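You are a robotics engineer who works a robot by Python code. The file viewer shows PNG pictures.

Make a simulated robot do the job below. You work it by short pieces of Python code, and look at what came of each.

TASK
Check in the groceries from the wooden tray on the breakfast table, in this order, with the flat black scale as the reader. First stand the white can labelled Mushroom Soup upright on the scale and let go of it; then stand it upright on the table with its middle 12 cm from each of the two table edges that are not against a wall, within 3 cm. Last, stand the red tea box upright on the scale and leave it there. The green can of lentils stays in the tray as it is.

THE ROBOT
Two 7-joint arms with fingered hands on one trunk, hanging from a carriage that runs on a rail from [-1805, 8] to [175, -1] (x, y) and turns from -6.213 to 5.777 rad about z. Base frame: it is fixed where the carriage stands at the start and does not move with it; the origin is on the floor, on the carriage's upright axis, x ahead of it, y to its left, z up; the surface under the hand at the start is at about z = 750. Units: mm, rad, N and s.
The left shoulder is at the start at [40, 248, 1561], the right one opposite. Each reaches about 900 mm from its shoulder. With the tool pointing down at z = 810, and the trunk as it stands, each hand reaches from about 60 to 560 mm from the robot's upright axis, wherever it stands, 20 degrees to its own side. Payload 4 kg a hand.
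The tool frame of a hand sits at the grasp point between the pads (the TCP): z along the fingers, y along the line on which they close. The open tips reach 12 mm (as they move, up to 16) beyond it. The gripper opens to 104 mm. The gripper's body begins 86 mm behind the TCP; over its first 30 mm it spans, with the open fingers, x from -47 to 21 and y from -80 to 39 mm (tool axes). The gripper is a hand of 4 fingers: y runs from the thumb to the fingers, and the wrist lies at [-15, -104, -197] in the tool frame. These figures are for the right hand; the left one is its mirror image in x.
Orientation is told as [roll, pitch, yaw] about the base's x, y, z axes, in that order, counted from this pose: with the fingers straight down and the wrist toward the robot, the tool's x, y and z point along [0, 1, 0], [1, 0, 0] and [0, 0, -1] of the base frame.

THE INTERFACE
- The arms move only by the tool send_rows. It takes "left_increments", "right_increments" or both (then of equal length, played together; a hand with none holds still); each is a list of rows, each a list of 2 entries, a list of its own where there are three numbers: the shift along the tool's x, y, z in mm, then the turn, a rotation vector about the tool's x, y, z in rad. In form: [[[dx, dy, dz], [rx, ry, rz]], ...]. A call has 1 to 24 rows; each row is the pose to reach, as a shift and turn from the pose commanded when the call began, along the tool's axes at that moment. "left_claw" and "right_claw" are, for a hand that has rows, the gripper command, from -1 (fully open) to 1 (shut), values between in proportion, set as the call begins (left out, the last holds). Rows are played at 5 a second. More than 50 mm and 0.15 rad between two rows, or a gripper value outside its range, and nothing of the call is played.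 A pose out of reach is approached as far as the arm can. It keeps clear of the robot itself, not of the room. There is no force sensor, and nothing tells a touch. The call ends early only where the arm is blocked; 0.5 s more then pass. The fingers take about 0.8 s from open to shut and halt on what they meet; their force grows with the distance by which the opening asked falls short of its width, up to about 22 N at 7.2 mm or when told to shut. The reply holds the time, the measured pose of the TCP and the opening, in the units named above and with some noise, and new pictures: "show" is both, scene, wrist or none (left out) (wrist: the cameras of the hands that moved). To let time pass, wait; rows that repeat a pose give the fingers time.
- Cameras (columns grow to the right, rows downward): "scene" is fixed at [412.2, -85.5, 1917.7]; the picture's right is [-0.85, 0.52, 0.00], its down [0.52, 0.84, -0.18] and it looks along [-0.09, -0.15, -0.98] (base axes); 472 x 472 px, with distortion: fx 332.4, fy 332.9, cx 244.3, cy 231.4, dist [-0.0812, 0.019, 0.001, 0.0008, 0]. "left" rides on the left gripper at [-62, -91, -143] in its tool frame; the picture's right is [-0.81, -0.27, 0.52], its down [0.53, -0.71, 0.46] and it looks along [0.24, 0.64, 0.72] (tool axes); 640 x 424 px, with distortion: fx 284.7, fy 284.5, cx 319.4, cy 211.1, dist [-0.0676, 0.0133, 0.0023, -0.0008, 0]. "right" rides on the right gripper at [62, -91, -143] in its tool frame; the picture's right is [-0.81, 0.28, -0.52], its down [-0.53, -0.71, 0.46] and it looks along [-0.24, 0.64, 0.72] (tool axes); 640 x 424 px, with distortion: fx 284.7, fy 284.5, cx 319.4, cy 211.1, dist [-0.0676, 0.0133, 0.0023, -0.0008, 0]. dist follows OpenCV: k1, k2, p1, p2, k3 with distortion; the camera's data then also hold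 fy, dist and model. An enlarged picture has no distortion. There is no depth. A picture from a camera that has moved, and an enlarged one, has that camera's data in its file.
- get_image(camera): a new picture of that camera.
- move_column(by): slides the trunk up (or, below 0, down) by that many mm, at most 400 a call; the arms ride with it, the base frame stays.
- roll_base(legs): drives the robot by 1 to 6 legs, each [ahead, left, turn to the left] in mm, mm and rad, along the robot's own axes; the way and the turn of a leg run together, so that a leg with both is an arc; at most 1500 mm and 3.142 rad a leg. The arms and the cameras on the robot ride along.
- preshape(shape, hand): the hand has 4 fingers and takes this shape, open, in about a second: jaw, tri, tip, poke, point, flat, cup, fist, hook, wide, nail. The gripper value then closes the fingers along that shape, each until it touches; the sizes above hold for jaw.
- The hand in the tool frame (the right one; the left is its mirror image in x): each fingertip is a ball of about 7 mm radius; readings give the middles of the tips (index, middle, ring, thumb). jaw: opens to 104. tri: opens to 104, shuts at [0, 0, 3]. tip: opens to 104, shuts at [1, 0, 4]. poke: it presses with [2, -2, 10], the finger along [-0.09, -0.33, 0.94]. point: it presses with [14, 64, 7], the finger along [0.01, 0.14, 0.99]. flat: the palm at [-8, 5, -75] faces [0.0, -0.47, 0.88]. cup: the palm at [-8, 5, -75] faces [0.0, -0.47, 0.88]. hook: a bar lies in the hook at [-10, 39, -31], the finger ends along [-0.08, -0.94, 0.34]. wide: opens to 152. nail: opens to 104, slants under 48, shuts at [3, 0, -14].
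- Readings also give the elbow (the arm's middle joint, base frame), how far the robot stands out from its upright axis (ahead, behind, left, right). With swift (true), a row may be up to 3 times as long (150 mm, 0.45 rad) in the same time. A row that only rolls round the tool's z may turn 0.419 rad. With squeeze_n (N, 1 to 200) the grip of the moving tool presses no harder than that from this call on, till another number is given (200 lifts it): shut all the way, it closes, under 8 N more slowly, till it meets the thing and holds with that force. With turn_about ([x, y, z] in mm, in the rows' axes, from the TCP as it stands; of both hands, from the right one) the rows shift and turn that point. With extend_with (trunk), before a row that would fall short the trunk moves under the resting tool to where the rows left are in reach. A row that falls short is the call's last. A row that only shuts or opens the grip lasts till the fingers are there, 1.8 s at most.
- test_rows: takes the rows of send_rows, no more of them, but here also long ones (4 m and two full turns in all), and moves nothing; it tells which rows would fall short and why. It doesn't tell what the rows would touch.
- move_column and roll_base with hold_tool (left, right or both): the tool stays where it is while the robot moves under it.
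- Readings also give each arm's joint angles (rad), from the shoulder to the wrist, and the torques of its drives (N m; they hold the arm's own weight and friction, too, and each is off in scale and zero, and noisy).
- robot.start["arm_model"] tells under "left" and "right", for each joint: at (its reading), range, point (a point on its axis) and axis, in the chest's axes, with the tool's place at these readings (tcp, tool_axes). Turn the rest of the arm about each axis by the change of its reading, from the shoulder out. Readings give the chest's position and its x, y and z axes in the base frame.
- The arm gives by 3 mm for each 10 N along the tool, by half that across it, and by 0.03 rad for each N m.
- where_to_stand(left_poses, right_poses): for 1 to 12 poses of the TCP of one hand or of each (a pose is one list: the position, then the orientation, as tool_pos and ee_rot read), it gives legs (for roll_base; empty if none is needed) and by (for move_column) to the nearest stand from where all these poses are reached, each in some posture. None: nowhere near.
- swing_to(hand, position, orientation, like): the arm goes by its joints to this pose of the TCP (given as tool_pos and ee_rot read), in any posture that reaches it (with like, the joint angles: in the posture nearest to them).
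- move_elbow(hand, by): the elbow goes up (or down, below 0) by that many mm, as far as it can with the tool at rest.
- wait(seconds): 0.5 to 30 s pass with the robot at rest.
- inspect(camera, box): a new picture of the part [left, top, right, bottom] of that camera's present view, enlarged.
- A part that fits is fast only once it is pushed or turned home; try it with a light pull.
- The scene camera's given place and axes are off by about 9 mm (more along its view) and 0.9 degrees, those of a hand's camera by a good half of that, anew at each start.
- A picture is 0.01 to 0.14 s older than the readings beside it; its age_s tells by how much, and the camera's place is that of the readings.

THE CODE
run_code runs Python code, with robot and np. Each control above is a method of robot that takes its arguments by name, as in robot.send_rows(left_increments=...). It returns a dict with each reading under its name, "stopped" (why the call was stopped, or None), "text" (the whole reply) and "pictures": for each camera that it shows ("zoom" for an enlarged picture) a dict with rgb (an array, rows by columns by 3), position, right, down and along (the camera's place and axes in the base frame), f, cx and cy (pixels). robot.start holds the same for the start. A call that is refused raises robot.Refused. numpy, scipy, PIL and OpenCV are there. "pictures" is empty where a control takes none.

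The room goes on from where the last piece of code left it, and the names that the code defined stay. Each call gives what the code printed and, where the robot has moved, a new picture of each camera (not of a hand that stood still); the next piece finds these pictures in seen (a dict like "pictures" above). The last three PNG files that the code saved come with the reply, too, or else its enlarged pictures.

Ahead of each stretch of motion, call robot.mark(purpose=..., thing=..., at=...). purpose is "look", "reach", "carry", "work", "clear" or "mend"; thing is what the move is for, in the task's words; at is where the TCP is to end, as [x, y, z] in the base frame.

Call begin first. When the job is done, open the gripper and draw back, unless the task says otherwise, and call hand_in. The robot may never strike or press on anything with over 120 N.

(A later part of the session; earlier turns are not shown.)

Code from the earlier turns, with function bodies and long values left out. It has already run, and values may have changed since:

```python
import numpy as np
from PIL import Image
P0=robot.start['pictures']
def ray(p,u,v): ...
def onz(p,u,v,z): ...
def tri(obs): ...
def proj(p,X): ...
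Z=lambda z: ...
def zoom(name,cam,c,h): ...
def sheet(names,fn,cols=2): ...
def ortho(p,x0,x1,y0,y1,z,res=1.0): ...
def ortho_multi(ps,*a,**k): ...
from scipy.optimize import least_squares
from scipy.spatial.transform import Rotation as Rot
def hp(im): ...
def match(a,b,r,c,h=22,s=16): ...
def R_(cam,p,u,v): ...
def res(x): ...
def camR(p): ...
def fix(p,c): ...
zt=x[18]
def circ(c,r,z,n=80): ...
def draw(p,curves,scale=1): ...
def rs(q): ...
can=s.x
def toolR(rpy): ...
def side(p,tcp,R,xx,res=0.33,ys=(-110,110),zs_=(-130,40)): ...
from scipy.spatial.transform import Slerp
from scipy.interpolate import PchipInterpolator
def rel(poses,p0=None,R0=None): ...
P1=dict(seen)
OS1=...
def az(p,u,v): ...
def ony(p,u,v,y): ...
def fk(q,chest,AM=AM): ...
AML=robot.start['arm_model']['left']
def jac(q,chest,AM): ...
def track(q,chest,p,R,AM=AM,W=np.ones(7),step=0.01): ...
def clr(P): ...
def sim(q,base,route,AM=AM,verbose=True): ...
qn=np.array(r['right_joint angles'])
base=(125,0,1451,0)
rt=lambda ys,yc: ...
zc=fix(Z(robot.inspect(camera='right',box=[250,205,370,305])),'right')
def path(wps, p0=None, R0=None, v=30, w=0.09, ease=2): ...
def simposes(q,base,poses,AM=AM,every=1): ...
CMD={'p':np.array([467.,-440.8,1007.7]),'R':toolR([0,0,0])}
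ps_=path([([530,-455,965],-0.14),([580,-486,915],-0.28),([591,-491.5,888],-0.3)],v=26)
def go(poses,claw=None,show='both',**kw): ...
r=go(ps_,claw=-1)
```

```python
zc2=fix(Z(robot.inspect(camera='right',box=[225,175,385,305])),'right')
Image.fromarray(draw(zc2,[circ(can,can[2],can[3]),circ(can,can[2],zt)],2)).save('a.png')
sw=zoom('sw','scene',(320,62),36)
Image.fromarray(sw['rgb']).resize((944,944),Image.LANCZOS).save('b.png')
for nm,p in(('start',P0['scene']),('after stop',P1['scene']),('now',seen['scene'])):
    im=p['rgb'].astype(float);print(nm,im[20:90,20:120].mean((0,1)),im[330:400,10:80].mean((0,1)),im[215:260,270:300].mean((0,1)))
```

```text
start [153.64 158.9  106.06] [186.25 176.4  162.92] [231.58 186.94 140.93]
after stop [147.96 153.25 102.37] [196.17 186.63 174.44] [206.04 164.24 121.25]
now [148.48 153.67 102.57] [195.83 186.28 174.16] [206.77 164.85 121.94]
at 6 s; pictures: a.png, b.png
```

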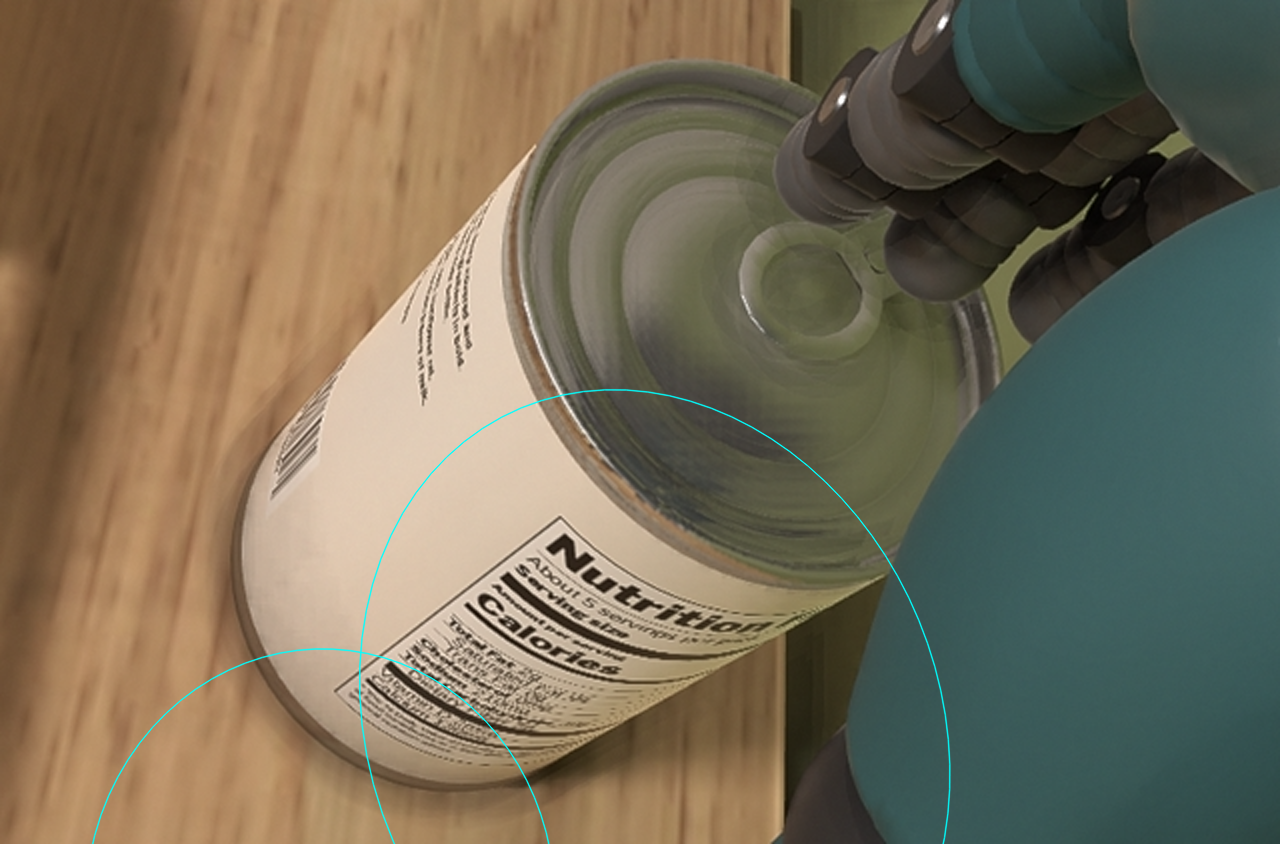

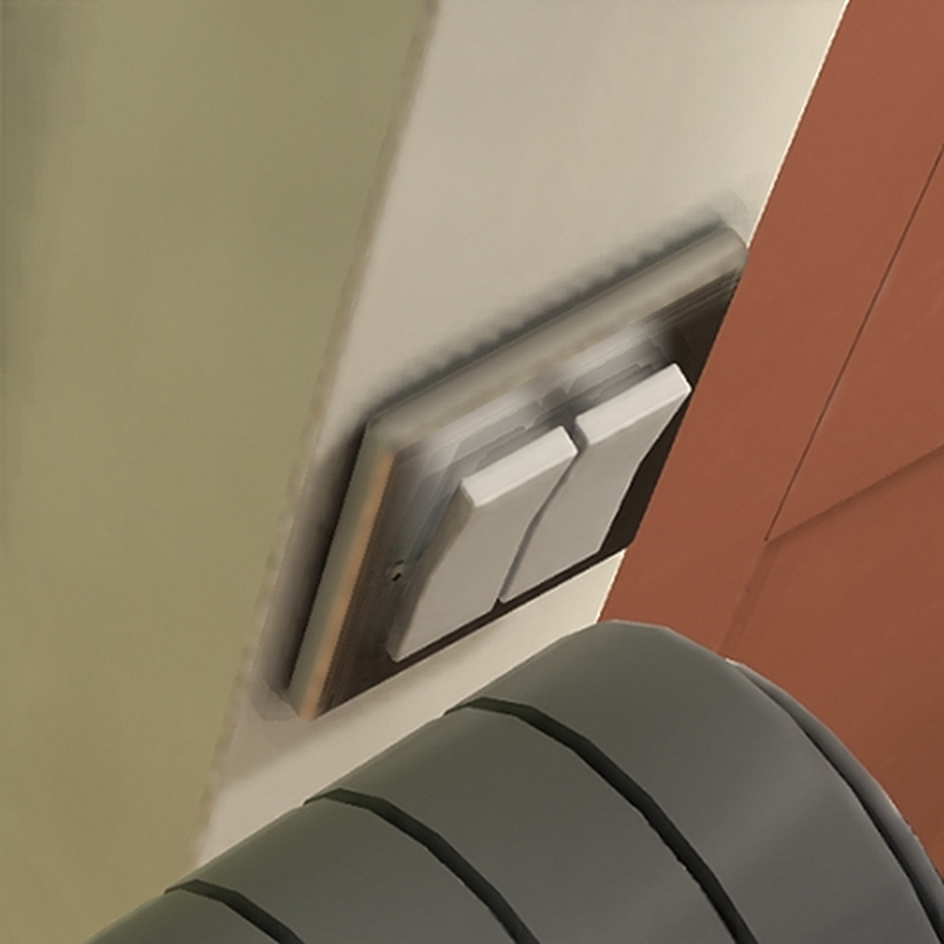

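```python
zz=Z(robot.inspect(camera='right',box=[225,175,385,305]))
for p in(zz,seen['right'],r['pictures']['right']): print({a:b for a,b in p.items() if a!='rgb'})
print(can,zt)
pp=fix(seen['right'],'right')
Image.fromarray(draw(pp,[circ(can,can[2],can[3]),circ(can,can[2],zt)],2)).save('a.png')
Image.fromarray(draw(fix(zz,'right'),[circ(can,can[2],can[3]),circ(can,can[2],zt)],1)).save('b.png')
```

```text
{'position': array([ 523.5, -403. , 1031.6]), 'right': array([ 0.02, -0.85,  0.52]), 'down': array([-0.84, -0.3 , -0.46]), 'along': array([ 0.54, -0.42, -0.72]), 'f': 914.3, 'cx': 366.8, 'cy': 117.3, 'age_s': 0.044}
{'position': array([ 523.5, -403. , 1031.6]), 'right': array([ 0.02, -0.85,  0.52]), 'down': array([-0.84, -0.3 , -0.46]), 'along': array([ 0.54, -0.42, -0.72]), 'f': 284.7, 'cx': 319.4, 'cy': 211.1, 'fy': 284.5, 'dist': array([-0.07,  0.01,  0.  , -0.  ,  0.  ]), 'model': 'radial', 'age_s': 0.044}
{'position': array([ 523.5, -403. , 1031.6]), 'right': array([ 0.02, -0.85,  0.52]), 'down': array([-0.84, -0.3 , -0.46]), 'along': array([ 0.54, -0.42, -0.72]), 'f': 284.7, 'cx': 319.4, 'cy': 211.1, 'fy': 284.5, 'dist': array([-0.07,  0.01,  0.  , -0.  ,  0.  ]), 'model': 'radial', 'age_s': 0.044}
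[ 590.88 -495.4    37.59  856.16] 749.1221069772447
at 6 s; pictures: a.png, b.png
```

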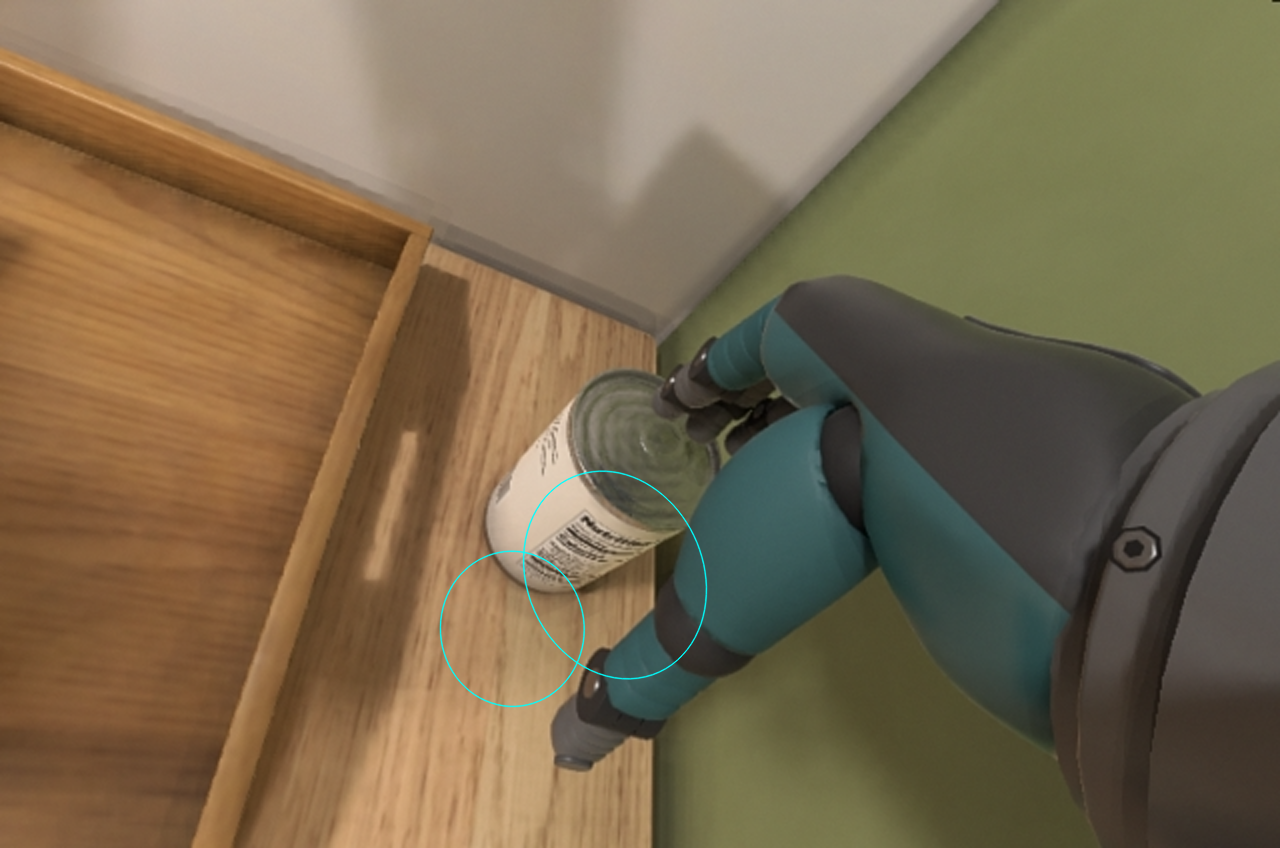

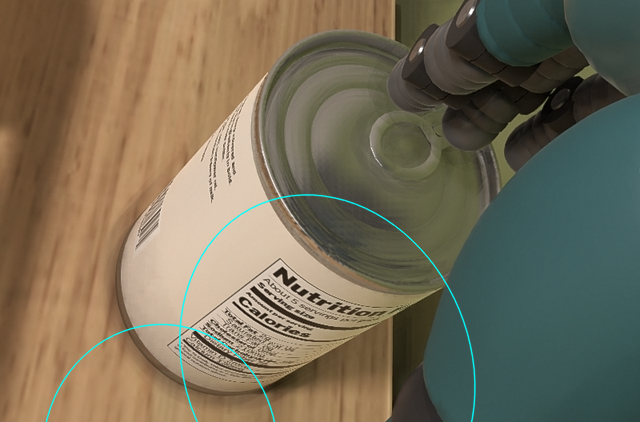

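```python
print('tray corner px',proj(pp,[776,-400,792])*2,'table corner px',proj(pp,[820,-577,749])*2)
pz=fix(zz,'right')
top=[(252,120),(268,72),(337,30),(272,194),(340,255),(410,291),(501,192),(400,42)]
bot=[(116,285),(128,330),(170,375),(230,396),(121,245)]
def rs(q):
    return [np.linalg.norm(onz(pz,u,v,z)[:2]-q[:2])-q[2] for pts,z in((top,q[3]),(bot,zt+1)) for u,v in pts]
s=least_squares(rs,[650,-497,37,857]);print(s.x,np.array(s.fun));can2=s.x
zs2=fix(Z(robot.inspect(camera='scene',box=[85,175,165,255])),'scene')
Image.fromarray(np.hstack([draw(pz,[circ(can2,can2[2],can2[3]),circ(can2,can2[2],zt)]),draw(zs2,[circ(can2,can2[2],can2[3]),circ(can2,can2[2],zt),circ(can,can[2],zt)])[:422]])).save('a.png')
OS2=ortho_multi([fix(Z(robot.inspect(camera='scene',box=[x,y,x+110,y+110])),'scene') for x in (65,160,255) for y in (115,205,295)],0,860,-620,100,zt)
Image.fromarray(np.hstack([OS1,OS2])).save('b.png')
```

```text
tray corner px [[427.75 238.35]] table corner px [[655.31 335.47]]
[ 645.86 -506.94   37.44  857.13] [ 1.16 -0.16 -0.57  1.   -2.26  0.5   0.03  0.15 -0.19  0.07 -0.31  0.79
 -0.21]
at 6 s; pictures: a.png, b.png
```

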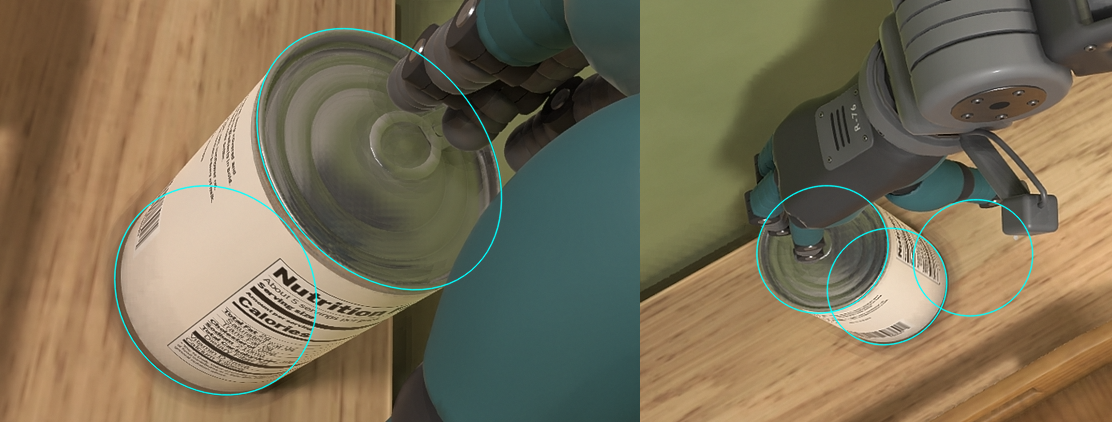

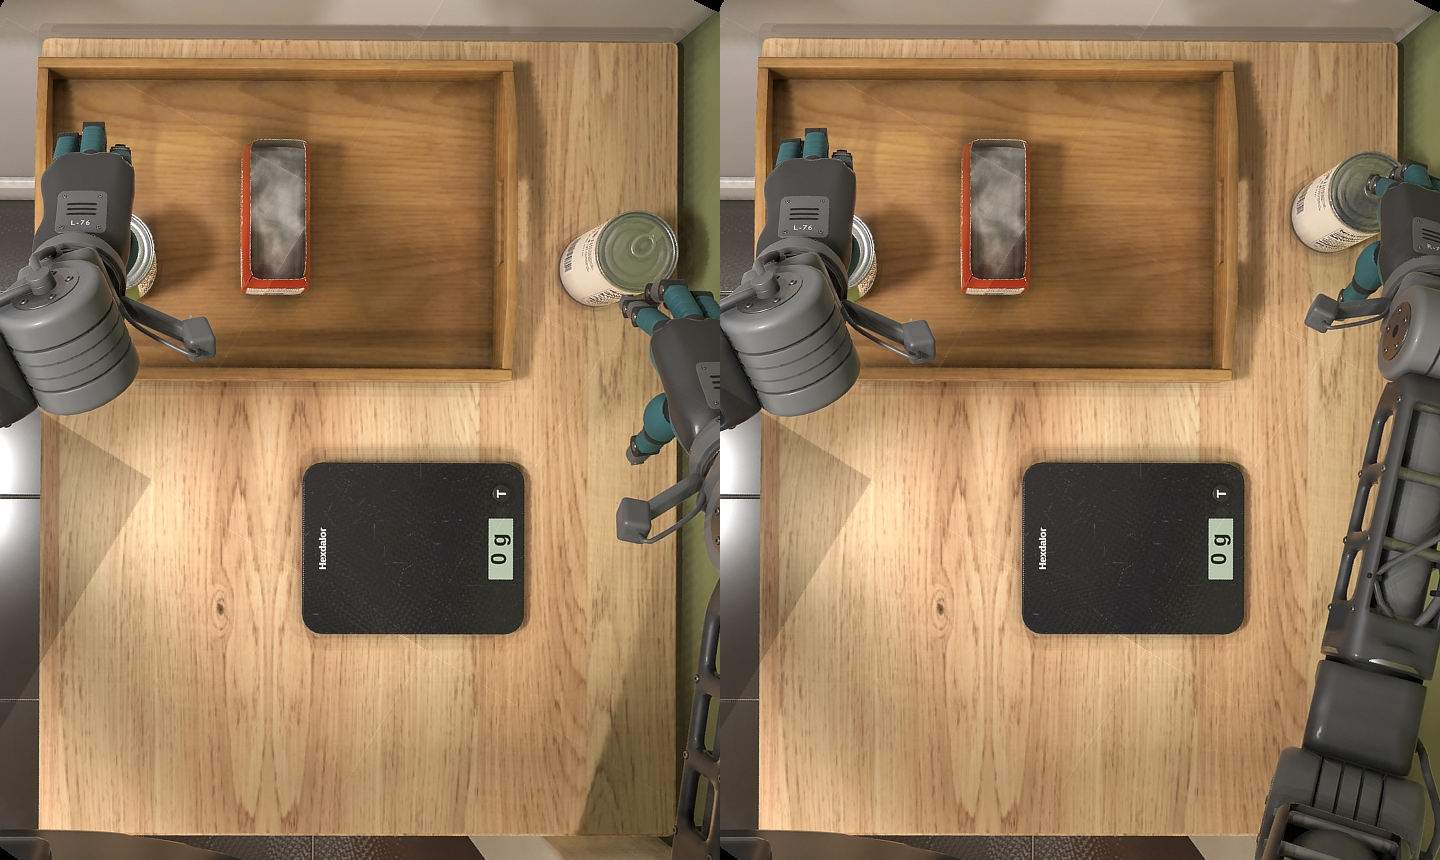

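```python
yg=-0.15
G=np.array([can2[0],can2[1],0])+toolR([0,0,yg])@np.array([4,0,0]);print(G)
robot.mark(purpose='reach',thing='white can labelled Mushroom Soup',at=[float(G[0]),float(G[1]),833])
ps_=path([([G[0],G[1],880],yg)],v=22,ease=1.5)
r=go(ps_)
pz=fix(Z(robot.inspect(camera='right',box=[200,200,400,380])),'right')
Image.fromarray(draw(pz,[circ(can2,can2[2],can2[3]),circ(can2,can2[2],zt)],2)).save('a.png')
```

```text
[ 646.46 -502.98    0.  ]
time 7.6
stopped None
right_tool_pos [645.2, -504.6, 881.2]
right_ee_rot [-0.002, 0.004, -0.151]
right_opening 103.8
right_fingertips [[6.8, 58.3, 2.9], [-11.2, 59.5, 4.3], [-27.6, 59.0, 0.3], [-0.2, -59.2, 1.6]]
right_joint angles [0.07, 0.466, 0.14, 1.234, 0.56, -0.763, -0.175]
right_joint torques [12.06, 12.41, 5.15, 8.07, 0.11, 0.68, 0.0]
right_elbow [216.7, -400.0, 1167.5]
chest position [124.7, -0.1, 1450.9]
left_tool_pos [584.2, -29.7, 993.3]
cmd [ 646.46 -502.98  880.  ]
at 8 s; pictures: scene, right, a.png
```

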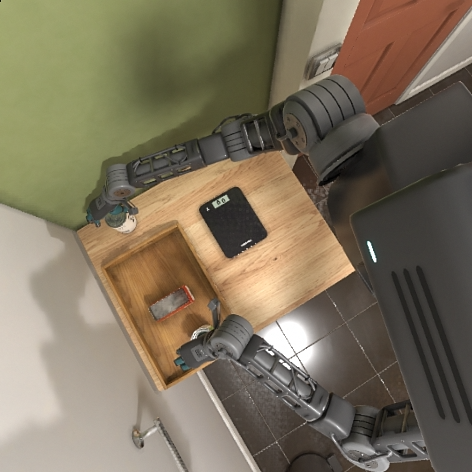

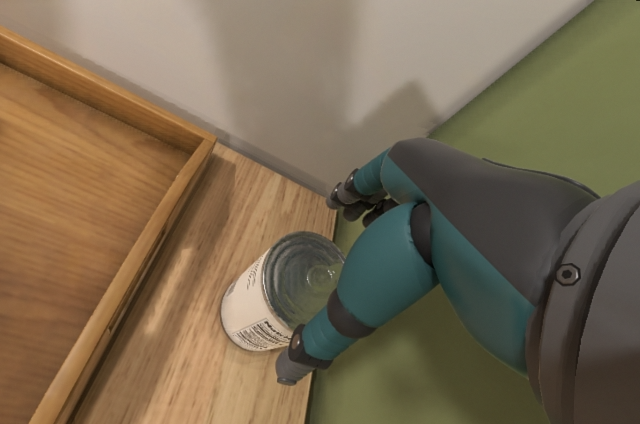

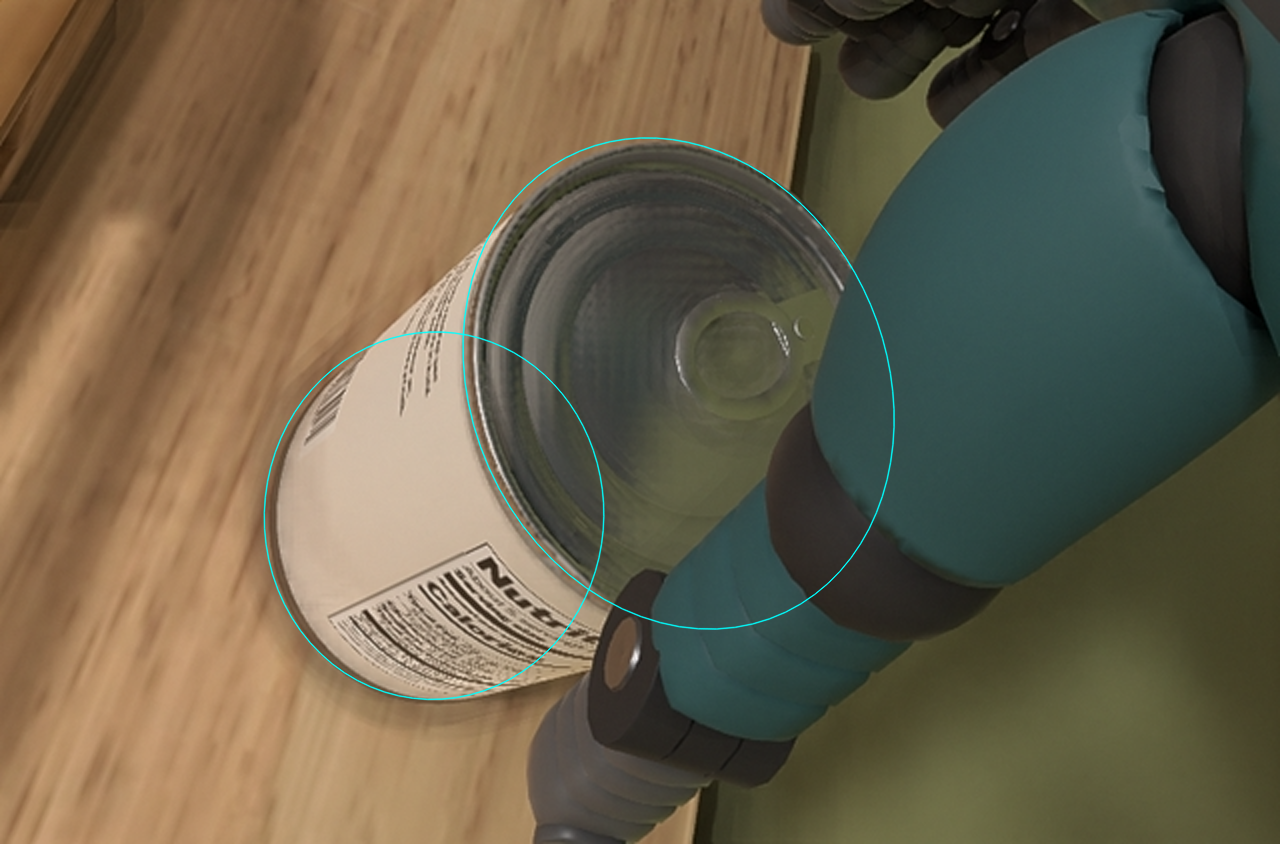

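```python
ps_=path([([G[0],G[1]+0.5,834],yg)],v=18,ease=1.2)
r=go(ps_,show='wrist')
pre=r
if r['stopped'] is None:
    r=go([ps_[-1]],claw=1)
pz=fix(Z(robot.inspect(camera='right',box=[190,170,420,400])),'right')
Image.fromarray(draw(pz,[circ(can2,can2[2],can2[3]),circ(can2,can2[2],zt)],2)).save('a.png')
```

```text
time 8.9
stopped None
right_tool_pos [646.4, -502.6, 833.0]
right_ee_rot [-0.002, 0.002, -0.151]
right_opening 103.8
right_fingertips [[6.8, 58.3, 2.9], [-11.2, 59.5, 4.3], [-27.6, 59.0, 0.3], [-0.2, -59.2, 1.6]]
right_joint angles [0.138, 0.438, 0.099, 1.035, 0.602, -0.63, -0.264]
right_joint torques [12.88, 11.95, 4.18, 7.82, 0.03, 0.56, 0.03]
right_elbow [236.2, -387.4, 1166.4]
chest position [124.8, -0.0, 1450.9]
left_tool_pos [584.3, -29.5, 993.3]
cmd [ 646.46 -502.48  834.  ]
time 10.6
stopped None
right_tool_pos [647.0, -501.3, 834.3]
right_ee_rot [-0.002, 0.004, -0.151]
right_opening 66.9
right_fingertips [[5.0, 38.9, 4.1], [-11.5, 43.3, 4.1], [-27.7, 38.3, 0.1], [0.6, -41.7, 3.2]]
right_joint angles [0.136, 0.438, 0.099, 1.037, 0.602, -0.632, -0.262]
right_joint torques [13.07, 12.84, 4.66, 7.64, -0.03, 0.7, 0.0]
right_elbow [236.2, -387.4, 1166.4]
chest position [124.6, -0.0, 1450.9]
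left_tool_pos [584.0, -29.5, 993.2]
cmd [ 646.46 -502.48  834.  ]
at 11 s; pictures: scene, right, a.png
```

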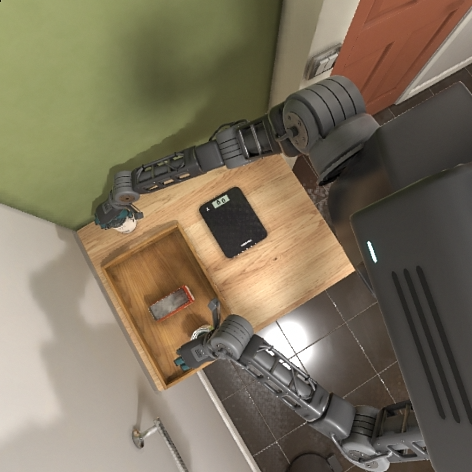

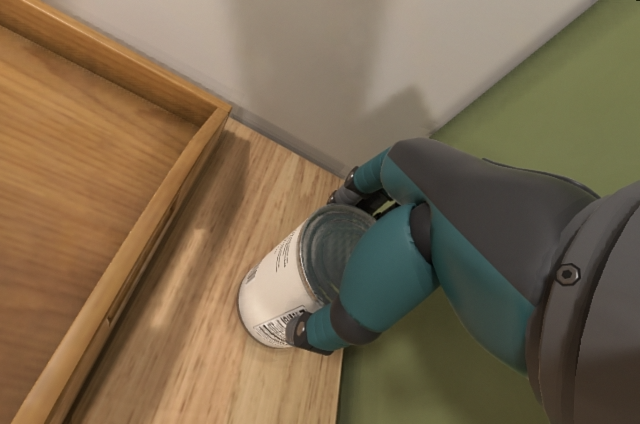

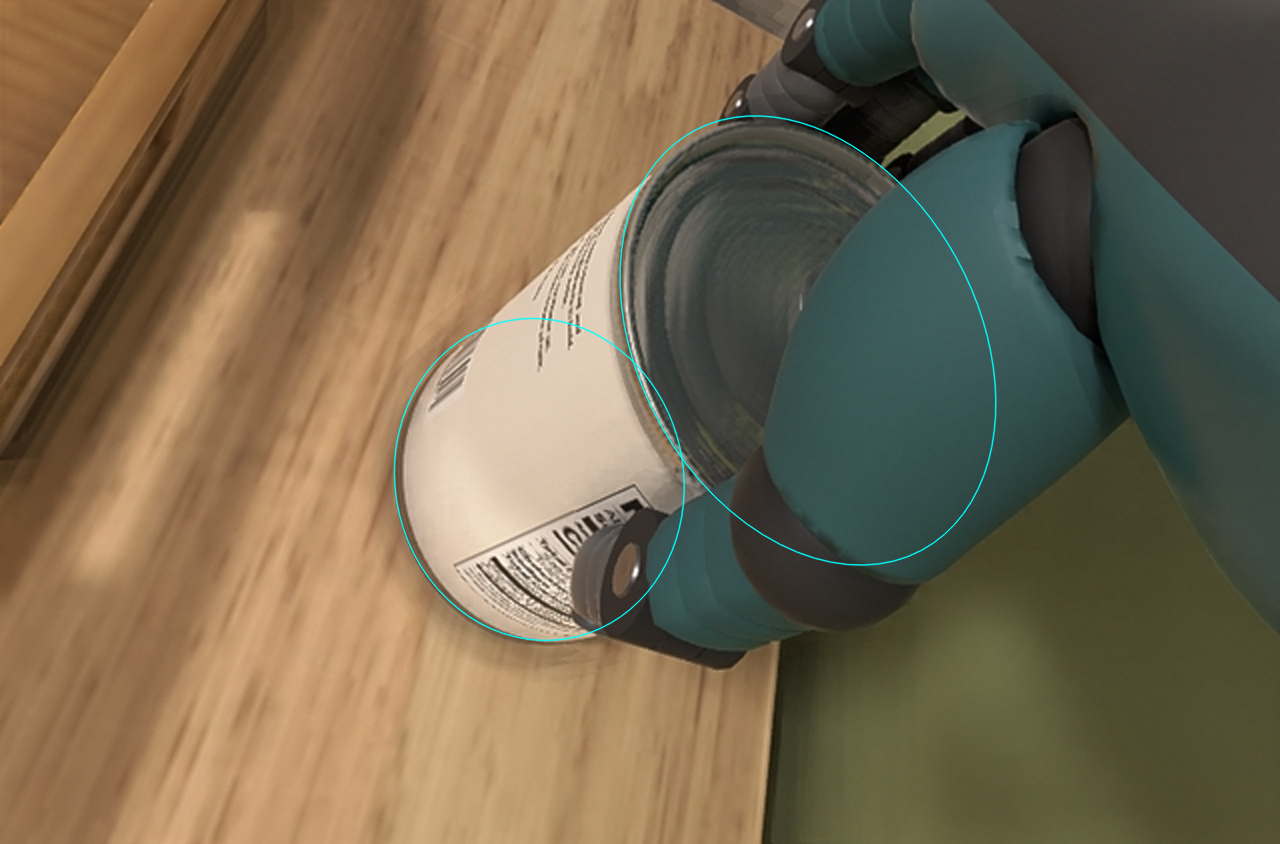

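```python
qn=np.array(r['right_joint angles'])
lift=[([640,-497,875],-0.15),([560,-400,905],-0.2)]
print('A: roll back with the can')
q,_=sim(qn,(125,0,1451,0),lift+[([460,-300,900],-0.15)])
q,_=sim(q,(-5,0,1451,0),[([313,-292,852],-0.1),([313,-292,885],-0.1),([230,-180,885],0.3),([145,-56,865],0.7),([145,-56,834],0.7),([145,-56,900],0.7)])
q,_=sim(q,(170,0,1451,0),[([450,-150,900],0.9),([632,-171,875],1.571),([632,-171,792],1.571),([632,-171,860],1.571),([470,-230,860],0.7),([313,-290,840],0),([313,-290,802],0),([313,-290,900],0)])
print('B: lift by the column')
q,_=sim(qn,(125,0,1521,0),[([560,-400,905],-0.2),([400,-300,900],-0.15),([313,-292,885],-0.1),([313,-292,852],-0.1),([313,-292,885],-0.1),([230,-180,885],0.3),([145,-56,865],0.7),([145,-56,834],0.7),([145,-56,900],0.7),([330,-130,920],0.8),([480,-160,985],1.0)])
q,_=sim(q,(125,0,1411,0),[([632,-171,875],1.571),([632,-171,792],1.571),([632,-171,860],1.571),([470,-230,860],0.7),([313,-290,840],0),([313,-290,802],0),([313,-290,900],0)])
```

```text
A: roll back with the can
[640, -497, 875] -0.15 elbow [ 209. -395. 1163.] clr 163 q [ 0.05  0.45  0.14  1.25  0.55 -0.75 -0.16] 
[560, -400, 905] -0.2 elbow [ 108. -343. 1144.] clr 144 q [-0.28  0.28  0.19  1.77  0.25 -0.89  0.1 ] 
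[460, -300, 900] -0.15 elbow [   9. -282. 1167.] clr 139 q [-0.6   0.09  0.09  2.05  0.04 -0.82  0.15] 
[313, -292, 852] -0.1 elbow [-124. -286. 1169.] clr 163 q [-0.61  0.11  0.06  1.92  0.05 -0.67  0.12] 
[313, -292, 885] -0.1 elbow [-133. -288. 1175.] clr 162 q [-0.64  0.12  0.07  2.03  0.06 -0.75  0.13] 
[230, -180, 885] 0.3 elbow [-180. -313. 1215.] clr 154 q [-0.83  0.22 -0.18  2.13  0.04 -0.63 -0.04] 
[145, -56, 865] 0.7 elbow [-186. -313. 1220.] clr 154 q [-0.85  0.24 -0.48  2.04 -0.08 -0.55 -0.22] 
[145, -56, 834] 0.7 elbow [-175. -309. 1209.] clr 155 q [-0.8   0.23 -0.48  1.93 -0.07 -0.49 -0.21] 
[145, -56, 900] 0.7 elbow [-197. -316. 1232.] clr 156 q [-0.9   0.25 -0.48  2.16 -0.1  -0.63 -0.22] 
[450, -150, 900] 0.9 elbow [ 119. -433. 1199.] clr 76 q [-0.45  0.65 -0.43  2.06  0.56 -0.75 -0.39] 
[632, -171, 875] 1.571 elbow [ 335. -394. 1188.] clr 136 q [ 0.36  0.53 -0.7   1.28  1.32 -1.11 -1.4 ] 
[632, -171, 792] 1.571 elbow [ 356. -344. 1176.] clr 196 q [ 0.41  0.36 -0.71  0.89  1.35 -1.02 -1.66] 
[632, -171, 860] 1.571 elbow [ 337. -387. 1185.] clr 196 q [ 0.37  0.5  -0.71  1.22  1.32 -1.09 -1.44] 
[470, -230, 860] 0.7 elbow [ 115. -449. 1212.] clr 105 q [-0.49  0.7  -0.32  1.91  0.65 -0.57 -0.35] 
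[313, -290, 840] 0 elbow [ -57. -292. 1269.] clr 49 q [-1.07  0.13  0.08  2.    0.23 -0.29 -0.08] 
[313, -290, 802] 0 elbow [ -41. -293. 1248.] clr 155 q [-0.99  0.13  0.06  1.85  0.23 -0.23 -0.09] 
[313, -290, 900] 0 elbow [ -77. -291. 1303.] clr 155 q [-1.19  0.12  0.12  2.21  0.23 -0.39 -0.07] 
B: lift by the column
[560, -400, 905] -0.2 elbow [ 125. -327. 1207.] clr 167 q [-0.22  0.23  0.17  1.53  0.24 -0.71  0.03] 
[400, -300, 900] -0.15 elbow [ -20. -258. 1253.] clr 155 q [-0.7   0.02  0.12  1.89  0.07 -0.56  0.05] 
[313, -292, 885] -0.1 elbow [ -71. -268. 1297.] clr 180 q [-0.91  0.05  0.1   1.9   0.11 -0.36  0.03] 
[313, -292, 852] -0.1 elbow [ -56. -269. 1282.] clr 179 q [-0.84  0.05  0.09  1.77  0.11 -0.29  0.02] 
[313, -292, 885] -0.1 elbow [ -71. -268. 1297.] clr 180 q [-0.91  0.05  0.1   1.9   0.11 -0.36  0.03] 
[230, -180, 885] 0.3 elbow [-100. -292. 1337.] clr 156 q [-1.06  0.15 -0.16  1.91  0.01 -0.21 -0.13] 
[145, -56, 865] 0.7 elbow [ -99. -280. 1333.] clr 156 q [-1.04  0.14 -0.42  1.75 -0.16 -0.14 -0.31] 
[145, -56, 834] 0.7 elbow [ -84. -275. 1313.] clr 168 q [-0.96  0.12 -0.42  1.62 -0.15 -0.08 -0.3 ] 
[145, -56, 900] 0.7 elbow [-113. -285. 1355.] clr 163 q [-1.12  0.15 -0.42  1.88 -0.17 -0.19 -0.31] 
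[330, -130, 920] 0.8 elbow [  15. -403. 1276.] clr 46 q [-0.65  0.54 -0.46  2.    0.28 -0.56 -0.27] 
[480, -160, 985] 1.0 elbow [ 155. -452. 1267.] clr 43 q [-0.14  0.73 -0.54  1.94  0.81 -0.81 -0.48] 
[632, -171, 875] 1.571 elbow [ 325. -387. 1163.] clr 133 q [ 0.49  0.5  -0.71  1.22  1.34 -1.18 -1.37] 
[632, -171, 792] 1.571 elbow [ 341. -340. 1153.] clr 203 q [ 0.52  0.35 -0.72  0.85  1.36 -1.09 -1.62] 
[632, -171, 860] 1.571 elbow [ 326. -380. 1160.] clr 203 q [ 0.49  0.48 -0.72  1.16  1.34 -1.17 -1.41] 
[470, -230, 860] 0.7 elbow [ 110. -470. 1178.] clr 100 q [-0.35  0.79 -0.38  1.96  0.68 -0.66 -0.23] 
[313, -290, 840] 0 elbow [ -91. -324. 1224.] clr 24 q [-1.03  0.23  0.06  2.14  0.07 -0.46  0.17] 
[313, -290, 802] 0 elbow [ -77. -320. 1205.] clr 125 q [-0.96  0.22  0.03  2.    0.06 -0.39  0.16] 
[313, -290, 900] 0 elbow [-107. -331. 1252.] clr 117 q [-1.14  0.25  0.11  2.34  0.1  -0.56  0.18]
at 11 s; pictures: none, as the robot has not moved
```

```python
ql=np.array(r['left_joint angles'])
for h in(-0.6,):
    print('turn',h)
    q,_=sim(qn,(125,0,1451,0),[([640,-497,875],-0.15),([560,-420,900],-0.2)])
    q2=ql
    for hh in np.linspace(0,h,4)[1:]:
        q,_=sim(q,(125,0,1451,hh),[([560,-420,900],-0.2)],verbose=False)
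        q,pts,n=track(q,np.zeros(3),Rot.from_euler('z',-hh).apply(np.array([560-125,-420,900-1451.])),Rot.from_euler('z',-hh).as_matrix()@toolR([0,0,-0.2]))
        print(round(hh,2),(Rot.from_euler('z',hh).apply(pts[3])+[125,0,1451]).round(),q)
        q2,_=sim(q2,(125,0,1451,hh),[([584,-30,993],0)],AM=AML,verbose=False)
    B=(125,0,1451,h)
    q,_=sim(q,B,[([400,-320,895],-0.2),([313,-292,852],-0.2),([313,-292,885],-0.2),([230,-180,885],0.1),([145,-56,865],0.3),([145,-56,834],0.3),([145,-56,900],0.3),([100,-200,980],0)])
    print('left');q2,_=sim(q2,B,[([584,-30,993],0),([620,-140,920],-1.2),([632,-171,875],-1.571),([632,-171,792],-1.571),([632,-171,860],-1.571),([470,-230,860],-1.571),([313,-290,840],-1.571),([313,-290,802],-1.571),([313,-290,900],-1.571),([350,-200,960],-1.3)],AM=AML)
```

```text
turn -0.6
[640, -497, 875] -0.15 elbow [ 209. -395. 1163.] clr 163 q [ 0.05  0.45  0.14  1.25  0.55 -0.75 -0.16] 
[560, -420, 900] -0.2 elbow [ 111. -353. 1147.] clr 138 q [-0.27  0.31  0.2   1.73  0.31 -0.87  0.07] 
-0.2 [ 112. -338. 1137.] [-0.05  0.27  0.    1.59  0.26 -0.9   0.01]
-0.4 [ 117. -320. 1138.] [ 0.15  0.17 -0.18  1.42  0.23 -0.89 -0.07]
-0.6 [ 124. -303. 1152.] [ 0.32  0.04 -0.32  1.2   0.22 -0.86 -0.15]
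[400, -320, 895] -0.2 elbow [ -46. -230. 1131.] clr 178 q [-0.25  0.15 -0.34  1.83  0.08 -0.9  -0.05] 
[313, -292, 852] -0.2 elbow [-120. -210. 1156.] clr 213 q [-0.49  0.22 -0.32  1.88  0.06 -0.7  -0.04] 
[313, -292, 885] -0.2 elbow [-128. -209. 1160.] clr 229 q [-0.51  0.24 -0.31  2.    0.06 -0.79 -0.03] 
[230, -180, 885] 0.1 elbow [-201. -209. 1210.] clr 234 q [-0.76  0.38 -0.46  2.12  0.03 -0.64 -0.15] 
[145, -56, 865] 0.3 elbow [-237. -168. 1257.] clr 237 q [-0.98  0.35 -0.59  2.03 -0.2  -0.43 -0.23] 
[145, -56, 834] 0.3 elbow [-225. -169. 1242.] clr 246 q [-0.92  0.33 -0.6   1.92 -0.19 -0.37 -0.23] 
[145, -56, 900] 0.3 elbow [-249. -166. 1274.] clr 246 q [-1.05  0.37 -0.59  2.15 -0.22 -0.49 -0.24] 
[100, -200, 980] 0 elbow [-298. -215. 1373.] clr 234 q [-1.4   0.56 -0.14  2.49 -0.04 -0.43 -0.01] 
left
[584, -30, 993] 0 elbow [ 489.  335. 1235.] clr 775 q [ 0.24  0.88 -0.98  2.16  0.03 -1.57  1.67] 
[620, -140, 920] -1.2 elbow [ 548.  279. 1265.] clr 769 q [ 0.65  0.84 -1.33  1.68  0.59 -0.59  0.51] 
[632, -171, 875] -1.571 elbow [ 574.  209. 1280.] clr 727 q [ 0.9   0.67 -1.66  1.32  1.41 -0.35 -0.4 ] 
[632, -171, 792] -1.571 elbow [ 533.  170. 1225.] clr 704 q [ 0.72  0.48 -1.51  0.95  1.76 -0.33 -0.93] 
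[632, -171, 860] -1.571 elbow [ 572.  201. 1275.] clr 708 q [ 0.9   0.64 -1.69  1.26  1.48 -0.32 -0.46] 
[470, -230, 860] -1.571 elbow [ 523.  188. 1215.] clr 689 q [ 0.65  0.51 -1.52  1.52  0.53 -0.54  0.34] 
[313, -290, 840] -1.571 elbow [ 432.  129. 1159.] clr 628 q [ 0.44  0.19 -1.48  1.41  0.14 -0.71  0.55] 
[313, -290, 802] -1.571 elbow [ 417.  119. 1154.] clr 623 q [ 0.42  0.14 -1.49  1.26  0.11 -0.6   0.56] 
[313, -290, 900] -1.571 elbow [ 452.  137. 1167.] clr 625 q [ 0.48  0.25 -1.46  1.62  0.19 -0.87  0.54] 
[350, -200, 960] -1.3 elbow [ 464.  233. 1175.] clr 646 q [ 0.35  0.52 -1.36  2.04  0.02 -1.11  0.78]
at 11 s; pictures: none, as the robot has not moved
```

```python
robot.mark(purpose='carry',thing='white can labelled Mushroom Soup',at=[313,-292,852])
ps_=path([([644,-499,862],yg),([620,-478,900],-0.17),([575,-445,912],-0.2)],v=20,ease=2)
simposes(qn,base,ps_,every=3)
r=go(ps_)
def can_in_hand(r,c):  # expected circles from the grasp
    R=toolR(r['right_ee_rot']);p=np.array(r['right_tool_pos'])
    return [((X-GP)@GR)@R.T+p for X in(circ(c,c[2],c[3]),circ(c,c[2],zt))]
GP=np.array([647.0,-501.3,834.3]);GR=toolR([-0.002,0.004,-0.151])
pz=fix(Z(robot.inspect(camera='right',box=[190,170,420,400])),'right')
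Image.fromarray(draw(pz,can_in_hand(r,can2),2)).save('a.png')
```

```text
0 [ 646. -502.  839.] elbow [ 232. -390. 1165.] clr 193 wrist [ 541. -501. 1036.] [ 0.13  0.44  0.1   1.06  0.6  -0.64 -0.25]
3 [ 633. -488.  888.] elbow [ 195. -392. 1160.] clr 191 wrist [ 527. -487. 1085.] [ 0.    0.45  0.16  1.35  0.51 -0.79 -0.11]
6 [ 591. -456.  911.] elbow [ 143. -378. 1153.] clr 151 wrist [ 486. -451. 1108.] [-0.17  0.39  0.21  1.62  0.4  -0.88  0.02]
8 [ 575. -445.  912.] elbow [ 126. -370. 1151.] clr 140 wrist [ 470. -439. 1109.] [-0.23  0.37  0.22  1.69  0.37 -0.89  0.05]
time 13.4
stopped None
right_tool_pos [575.5, -444.5, 911.0]
right_ee_rot [0.002, -0.003, -0.198]
right_opening 62.7
right_fingertips [[5.0, 38.9, 4.1], [-10.9, 42.3, 4.2], [-28.2, 38.3, 1.2], [-0.2, -41.5, 2.9]]
right_joint angles [-0.23, 0.36, 0.227, 1.691, 0.375, -0.89, 0.037]
right_joint torques [10.12, 11.52, 5.73, 10.31, 0.04, 0.94, 0.0]
right_elbow [127.5, -368.8, 1151.6]
chest position [125.7, 0.6, 1450.8]
left_tool_pos [584.0, -29.3, 993.2]
cmd [ 575. -445.  912.]
at 13 s; pictures: scene, right, a.png
```

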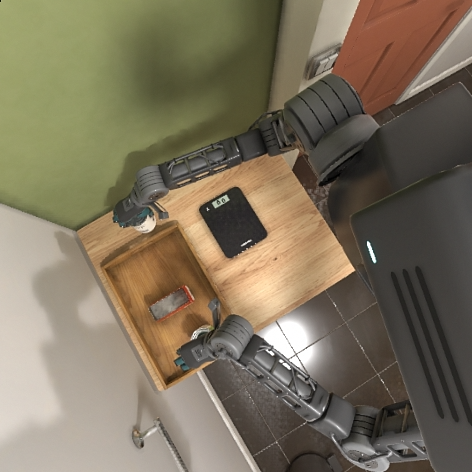

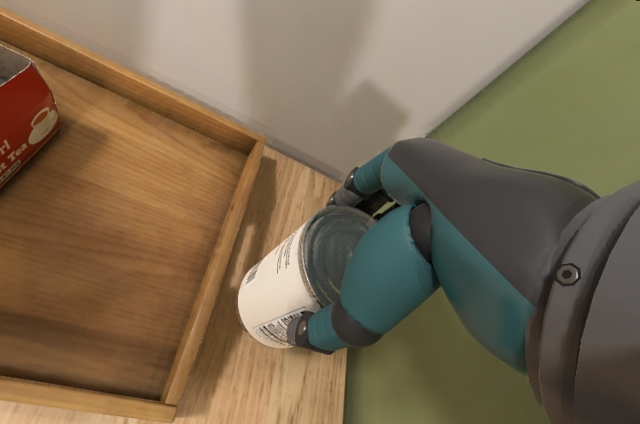

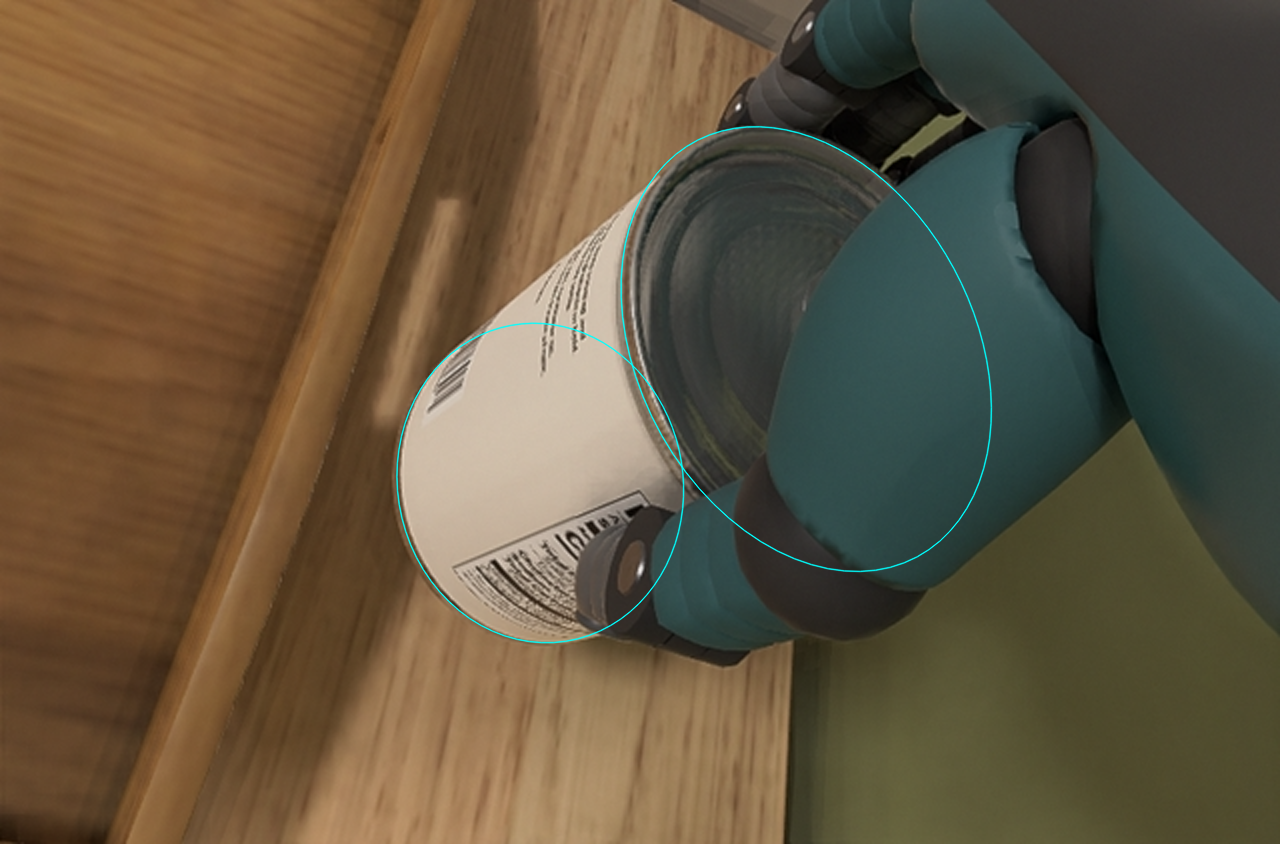

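```python
r=robot.roll_base(legs=[[0,0,-0.6]],hold_tool='both');print(r['text'])
print(robot.test_rows(right_increments=[[[0,0,0],[0,0,0]]],left_increments=[[[0,0,0],[0,0,0]]])['text'])
```

```text
time: 19.2
left_tool_pos: [582.6, -29.8, 992.5]
left_ee_rot: [0.0, 0.003, -0.008]
left_opening: 103.7
left_shape: jaw
left_fingertips: [[-5.4, 58.3, 3.5], [10.9, 59.3, 4.0], [28.0, 59.8, -0.2], [-0.1, -58.7, 1.4]]
left_joint angles: [0.234, 0.878, -0.965, 2.164, 0.024, -1.571, 1.662]
left_joint torques: [8.5, 3.79, 4.42, 5.92, -0.74, 0.14, -0.01]
left_elbow: [488.6, 333.4, 1232.4]
right_tool_pos: [573.7, -444.7, 912.6]
right_ee_rot: [0.001, -0.001, -0.207]
right_opening: 62.6
right_shape: jaw
right_fingertips: [[5.0, 38.9, 4.1], [-10.9, 42.3, 4.2], [-27.7, 38.0, -0.5], [0.8, -41.0, 2.8]]
right_joint angles: [0.403, 0.051, -0.323, 1.133, 0.272, -0.864, -0.168]
right_joint torques: [22.75, -3.37, 2.48, 10.81, 0.19, 0.96, -0.01]
right_elbow: [139.6, -319.6, 1163.2]
trunk travel left (down, up): [-652.0, 111.0]
robot x, y, heading: [129.0, 0.5, -0.604]
stands out: [695.0, 94.0, 559.0, 321.0]
chest position: [125.7, 0.6, 1450.4]
chest axes: [[0.8245, -0.5658, -0.0003], [0.5658, 0.8245, 0.0001], [0.0002, -0.0002, 1.0]]
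every row is in reach
left fingertips at the last pose, as now bent (base frame): [[641.0, -37.0, 990.0], [642.0, -20.0, 989.0], [643.0, -3.0, 992.0], [524.0, -31.0, 991.0]]
right fingertips at the last pose, as now bent (base frame): [[614.0, -447.0, 908.0], [614.0, -464.0, 908.0], [606.0, -480.0, 912.0], [535.0, -435.0, 909.0]]
at 19 s; pictures: scene
```

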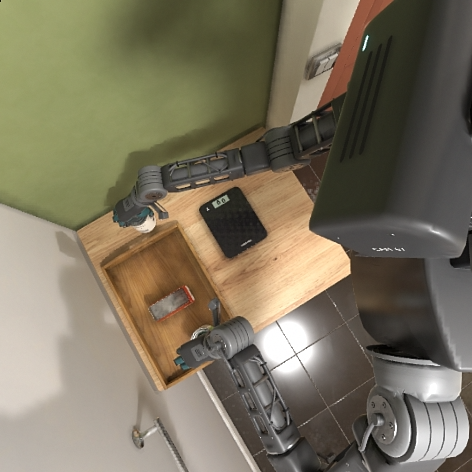

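```python
B=(125.7,0.6,1450.4,-0.6015)
qn=np.array(r['right_joint angles'])
robot.mark(purpose='carry',thing='white can labelled Mushroom Soup',at=[314,-291.5,852.5])
ps_=path([([440,-385,910],-0.17),([335,-305,890],-0.12),([314.5,-292,868],-0.1),([314,-291.5,852.5],-0.1)],v=30,ease=3)
simposes(qn,B,ps_,every=2)
r=go(ps_)
zoom('d','scene',(225,215),40)
```

```text
0 [ 571. -444.  912.] elbow [ 137. -319. 1161.] clr 181 wrist [ 465. -438. 1109.] [ 0.39  0.06 -0.32  1.15  0.28 -0.87 -0.17]
2 [ 536. -431.  912.] elbow [  99. -311. 1146.] clr 164 wrist [ 431. -426. 1109.] [ 0.27  0.1  -0.32  1.32  0.27 -0.91 -0.16]
4 [ 485. -409.  911.] elbow [  45. -296. 1133.] clr 156 wrist [ 380. -405. 1108.] [ 0.1   0.16 -0.31  1.54  0.27 -0.95 -0.14]
6 [ 437. -383.  910.] elbow [  -6. -280. 1130.] clr 168 wrist [ 331. -380. 1107.] [-0.06  0.21 -0.31  1.72  0.26 -0.95 -0.13]
8 [ 392. -351.  906.] elbow [ -53. -260. 1134.] clr 188 wrist [ 287. -350. 1103.] [-0.22  0.24 -0.31  1.85  0.22 -0.93 -0.12]
10 [ 350. -316.  896.] elbow [ -96. -240. 1145.] clr 208 wrist [ 245. -317. 1093.] [-0.37  0.26 -0.32  1.94  0.18 -0.87 -0.11]
12 [ 315. -292.  871.] elbow [-125. -230. 1158.] clr 219 wrist [ 210. -297. 1068.] [-0.47  0.29 -0.33  1.94  0.17 -0.76 -0.13]
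14 [ 314. -292.  852.] elbow [-121. -230. 1156.] clr 219 wrist [ 209. -296. 1050.] [-0.46  0.29 -0.34  1.88  0.17 -0.71 -0.13]
time 22.5
stopped None
right_tool_pos [314.6, -289.6, 854.0]
right_ee_rot [0.005, -0.005, -0.107]
right_opening 61.0
right_fingertips [[6.1, 38.1, 4.5], [-10.9, 42.3, 4.2], [-26.4, 38.3, -0.8], [0.8, -41.0, 2.8]]
right_joint angles [-0.396, 0.429, -0.469, 1.885, 0.112, -0.684, 0.106]
right_joint torques [3.53, 2.37, 2.53, 10.34, -0.11, 1.1, -0.01]
right_elbow [-124.9, -278.5, 1160.3]
chest position [125.8, 0.7, 1450.9]
left_tool_pos [582.7, -29.8, 992.5]
cmd [ 314.  -291.5  852.5]
at 23 s; pictures: scene, right, 107_zoom.png
```

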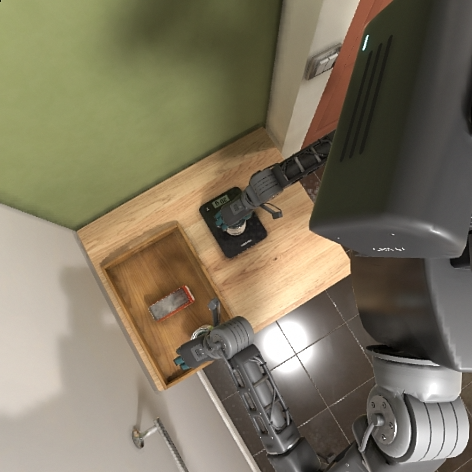

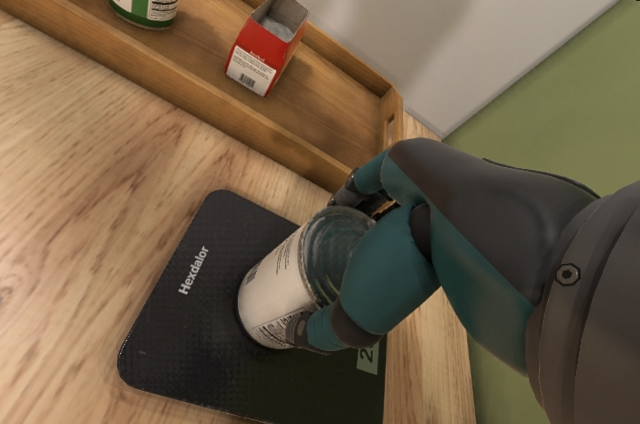

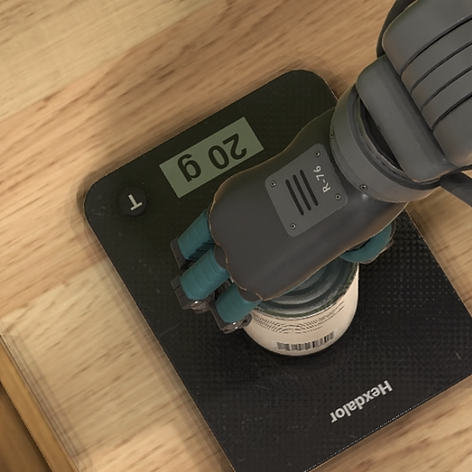

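```python
robot.mark(purpose='clear',thing='white can labelled Mushroom Soup',at=[314,-291.5,890])
r=go([(np.array([314,-291.5,851.5]),CMD['R'])],claw=-1,show='none')
ps_=path([([314,-291.5,890],-0.1)],v=20,ease=1)
r=go(ps_)
zd=zoom('d','scene',(225,215),40)
pz=fix(Z(robot.inspect(camera='right',box=[170,200,400,420])),'right')
```

```text
time 24.3
stopped None
right_tool_pos [314.5, -290.0, 852.7]
right_ee_rot [0.004, -0.004, -0.11]
right_opening 103.0
right_fingertips [[6.3, 56.1, 2.7], [-10.5, 58.6, 4.1], [-27.0, 60.0, -0.2], [0.0, -59.6, 1.2]]
right_joint angles [-0.396, 0.424, -0.471, 1.88, 0.106, -0.682, 0.106]
right_joint torques [2.61, 2.74, 1.76, 8.73, -0.03, 0.63, -0.02]
right_elbow [-127.7, -275.7, 1159.7]
chest position [125.8, 0.5, 1450.9]
left_tool_pos [582.8, -30.1, 992.5]
cmd [ 314.  -291.5  851.5]
time 25.3
stopped None
right_tool_pos [315.3, -287.8, 889.8]
right_ee_rot [0.004, -0.004, -0.11]
right_opening 103.0
right_fingertips [[6.3, 56.1, 2.7], [-10.5, 58.6, 4.1], [-27.0, 60.0, -0.2], [0.0, -59.6, 1.2]]
right_joint angles [-0.421, 0.449, -0.454, 2.009, 0.11, -0.78, 0.119]
right_joint torques [1.84, 3.37, 2.5, 9.1, 0.02, 0.71, -0.01]
right_elbow [-136.1, -280.4, 1164.4]
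chest position [125.8, 0.5, 1450.9]
left_tool_pos [582.8, -30.0, 992.5]
cmd [ 314.  -291.5  890. ]
at 25 s; pictures: scene, right, 111_zoom.png, 112_zoom.png
```

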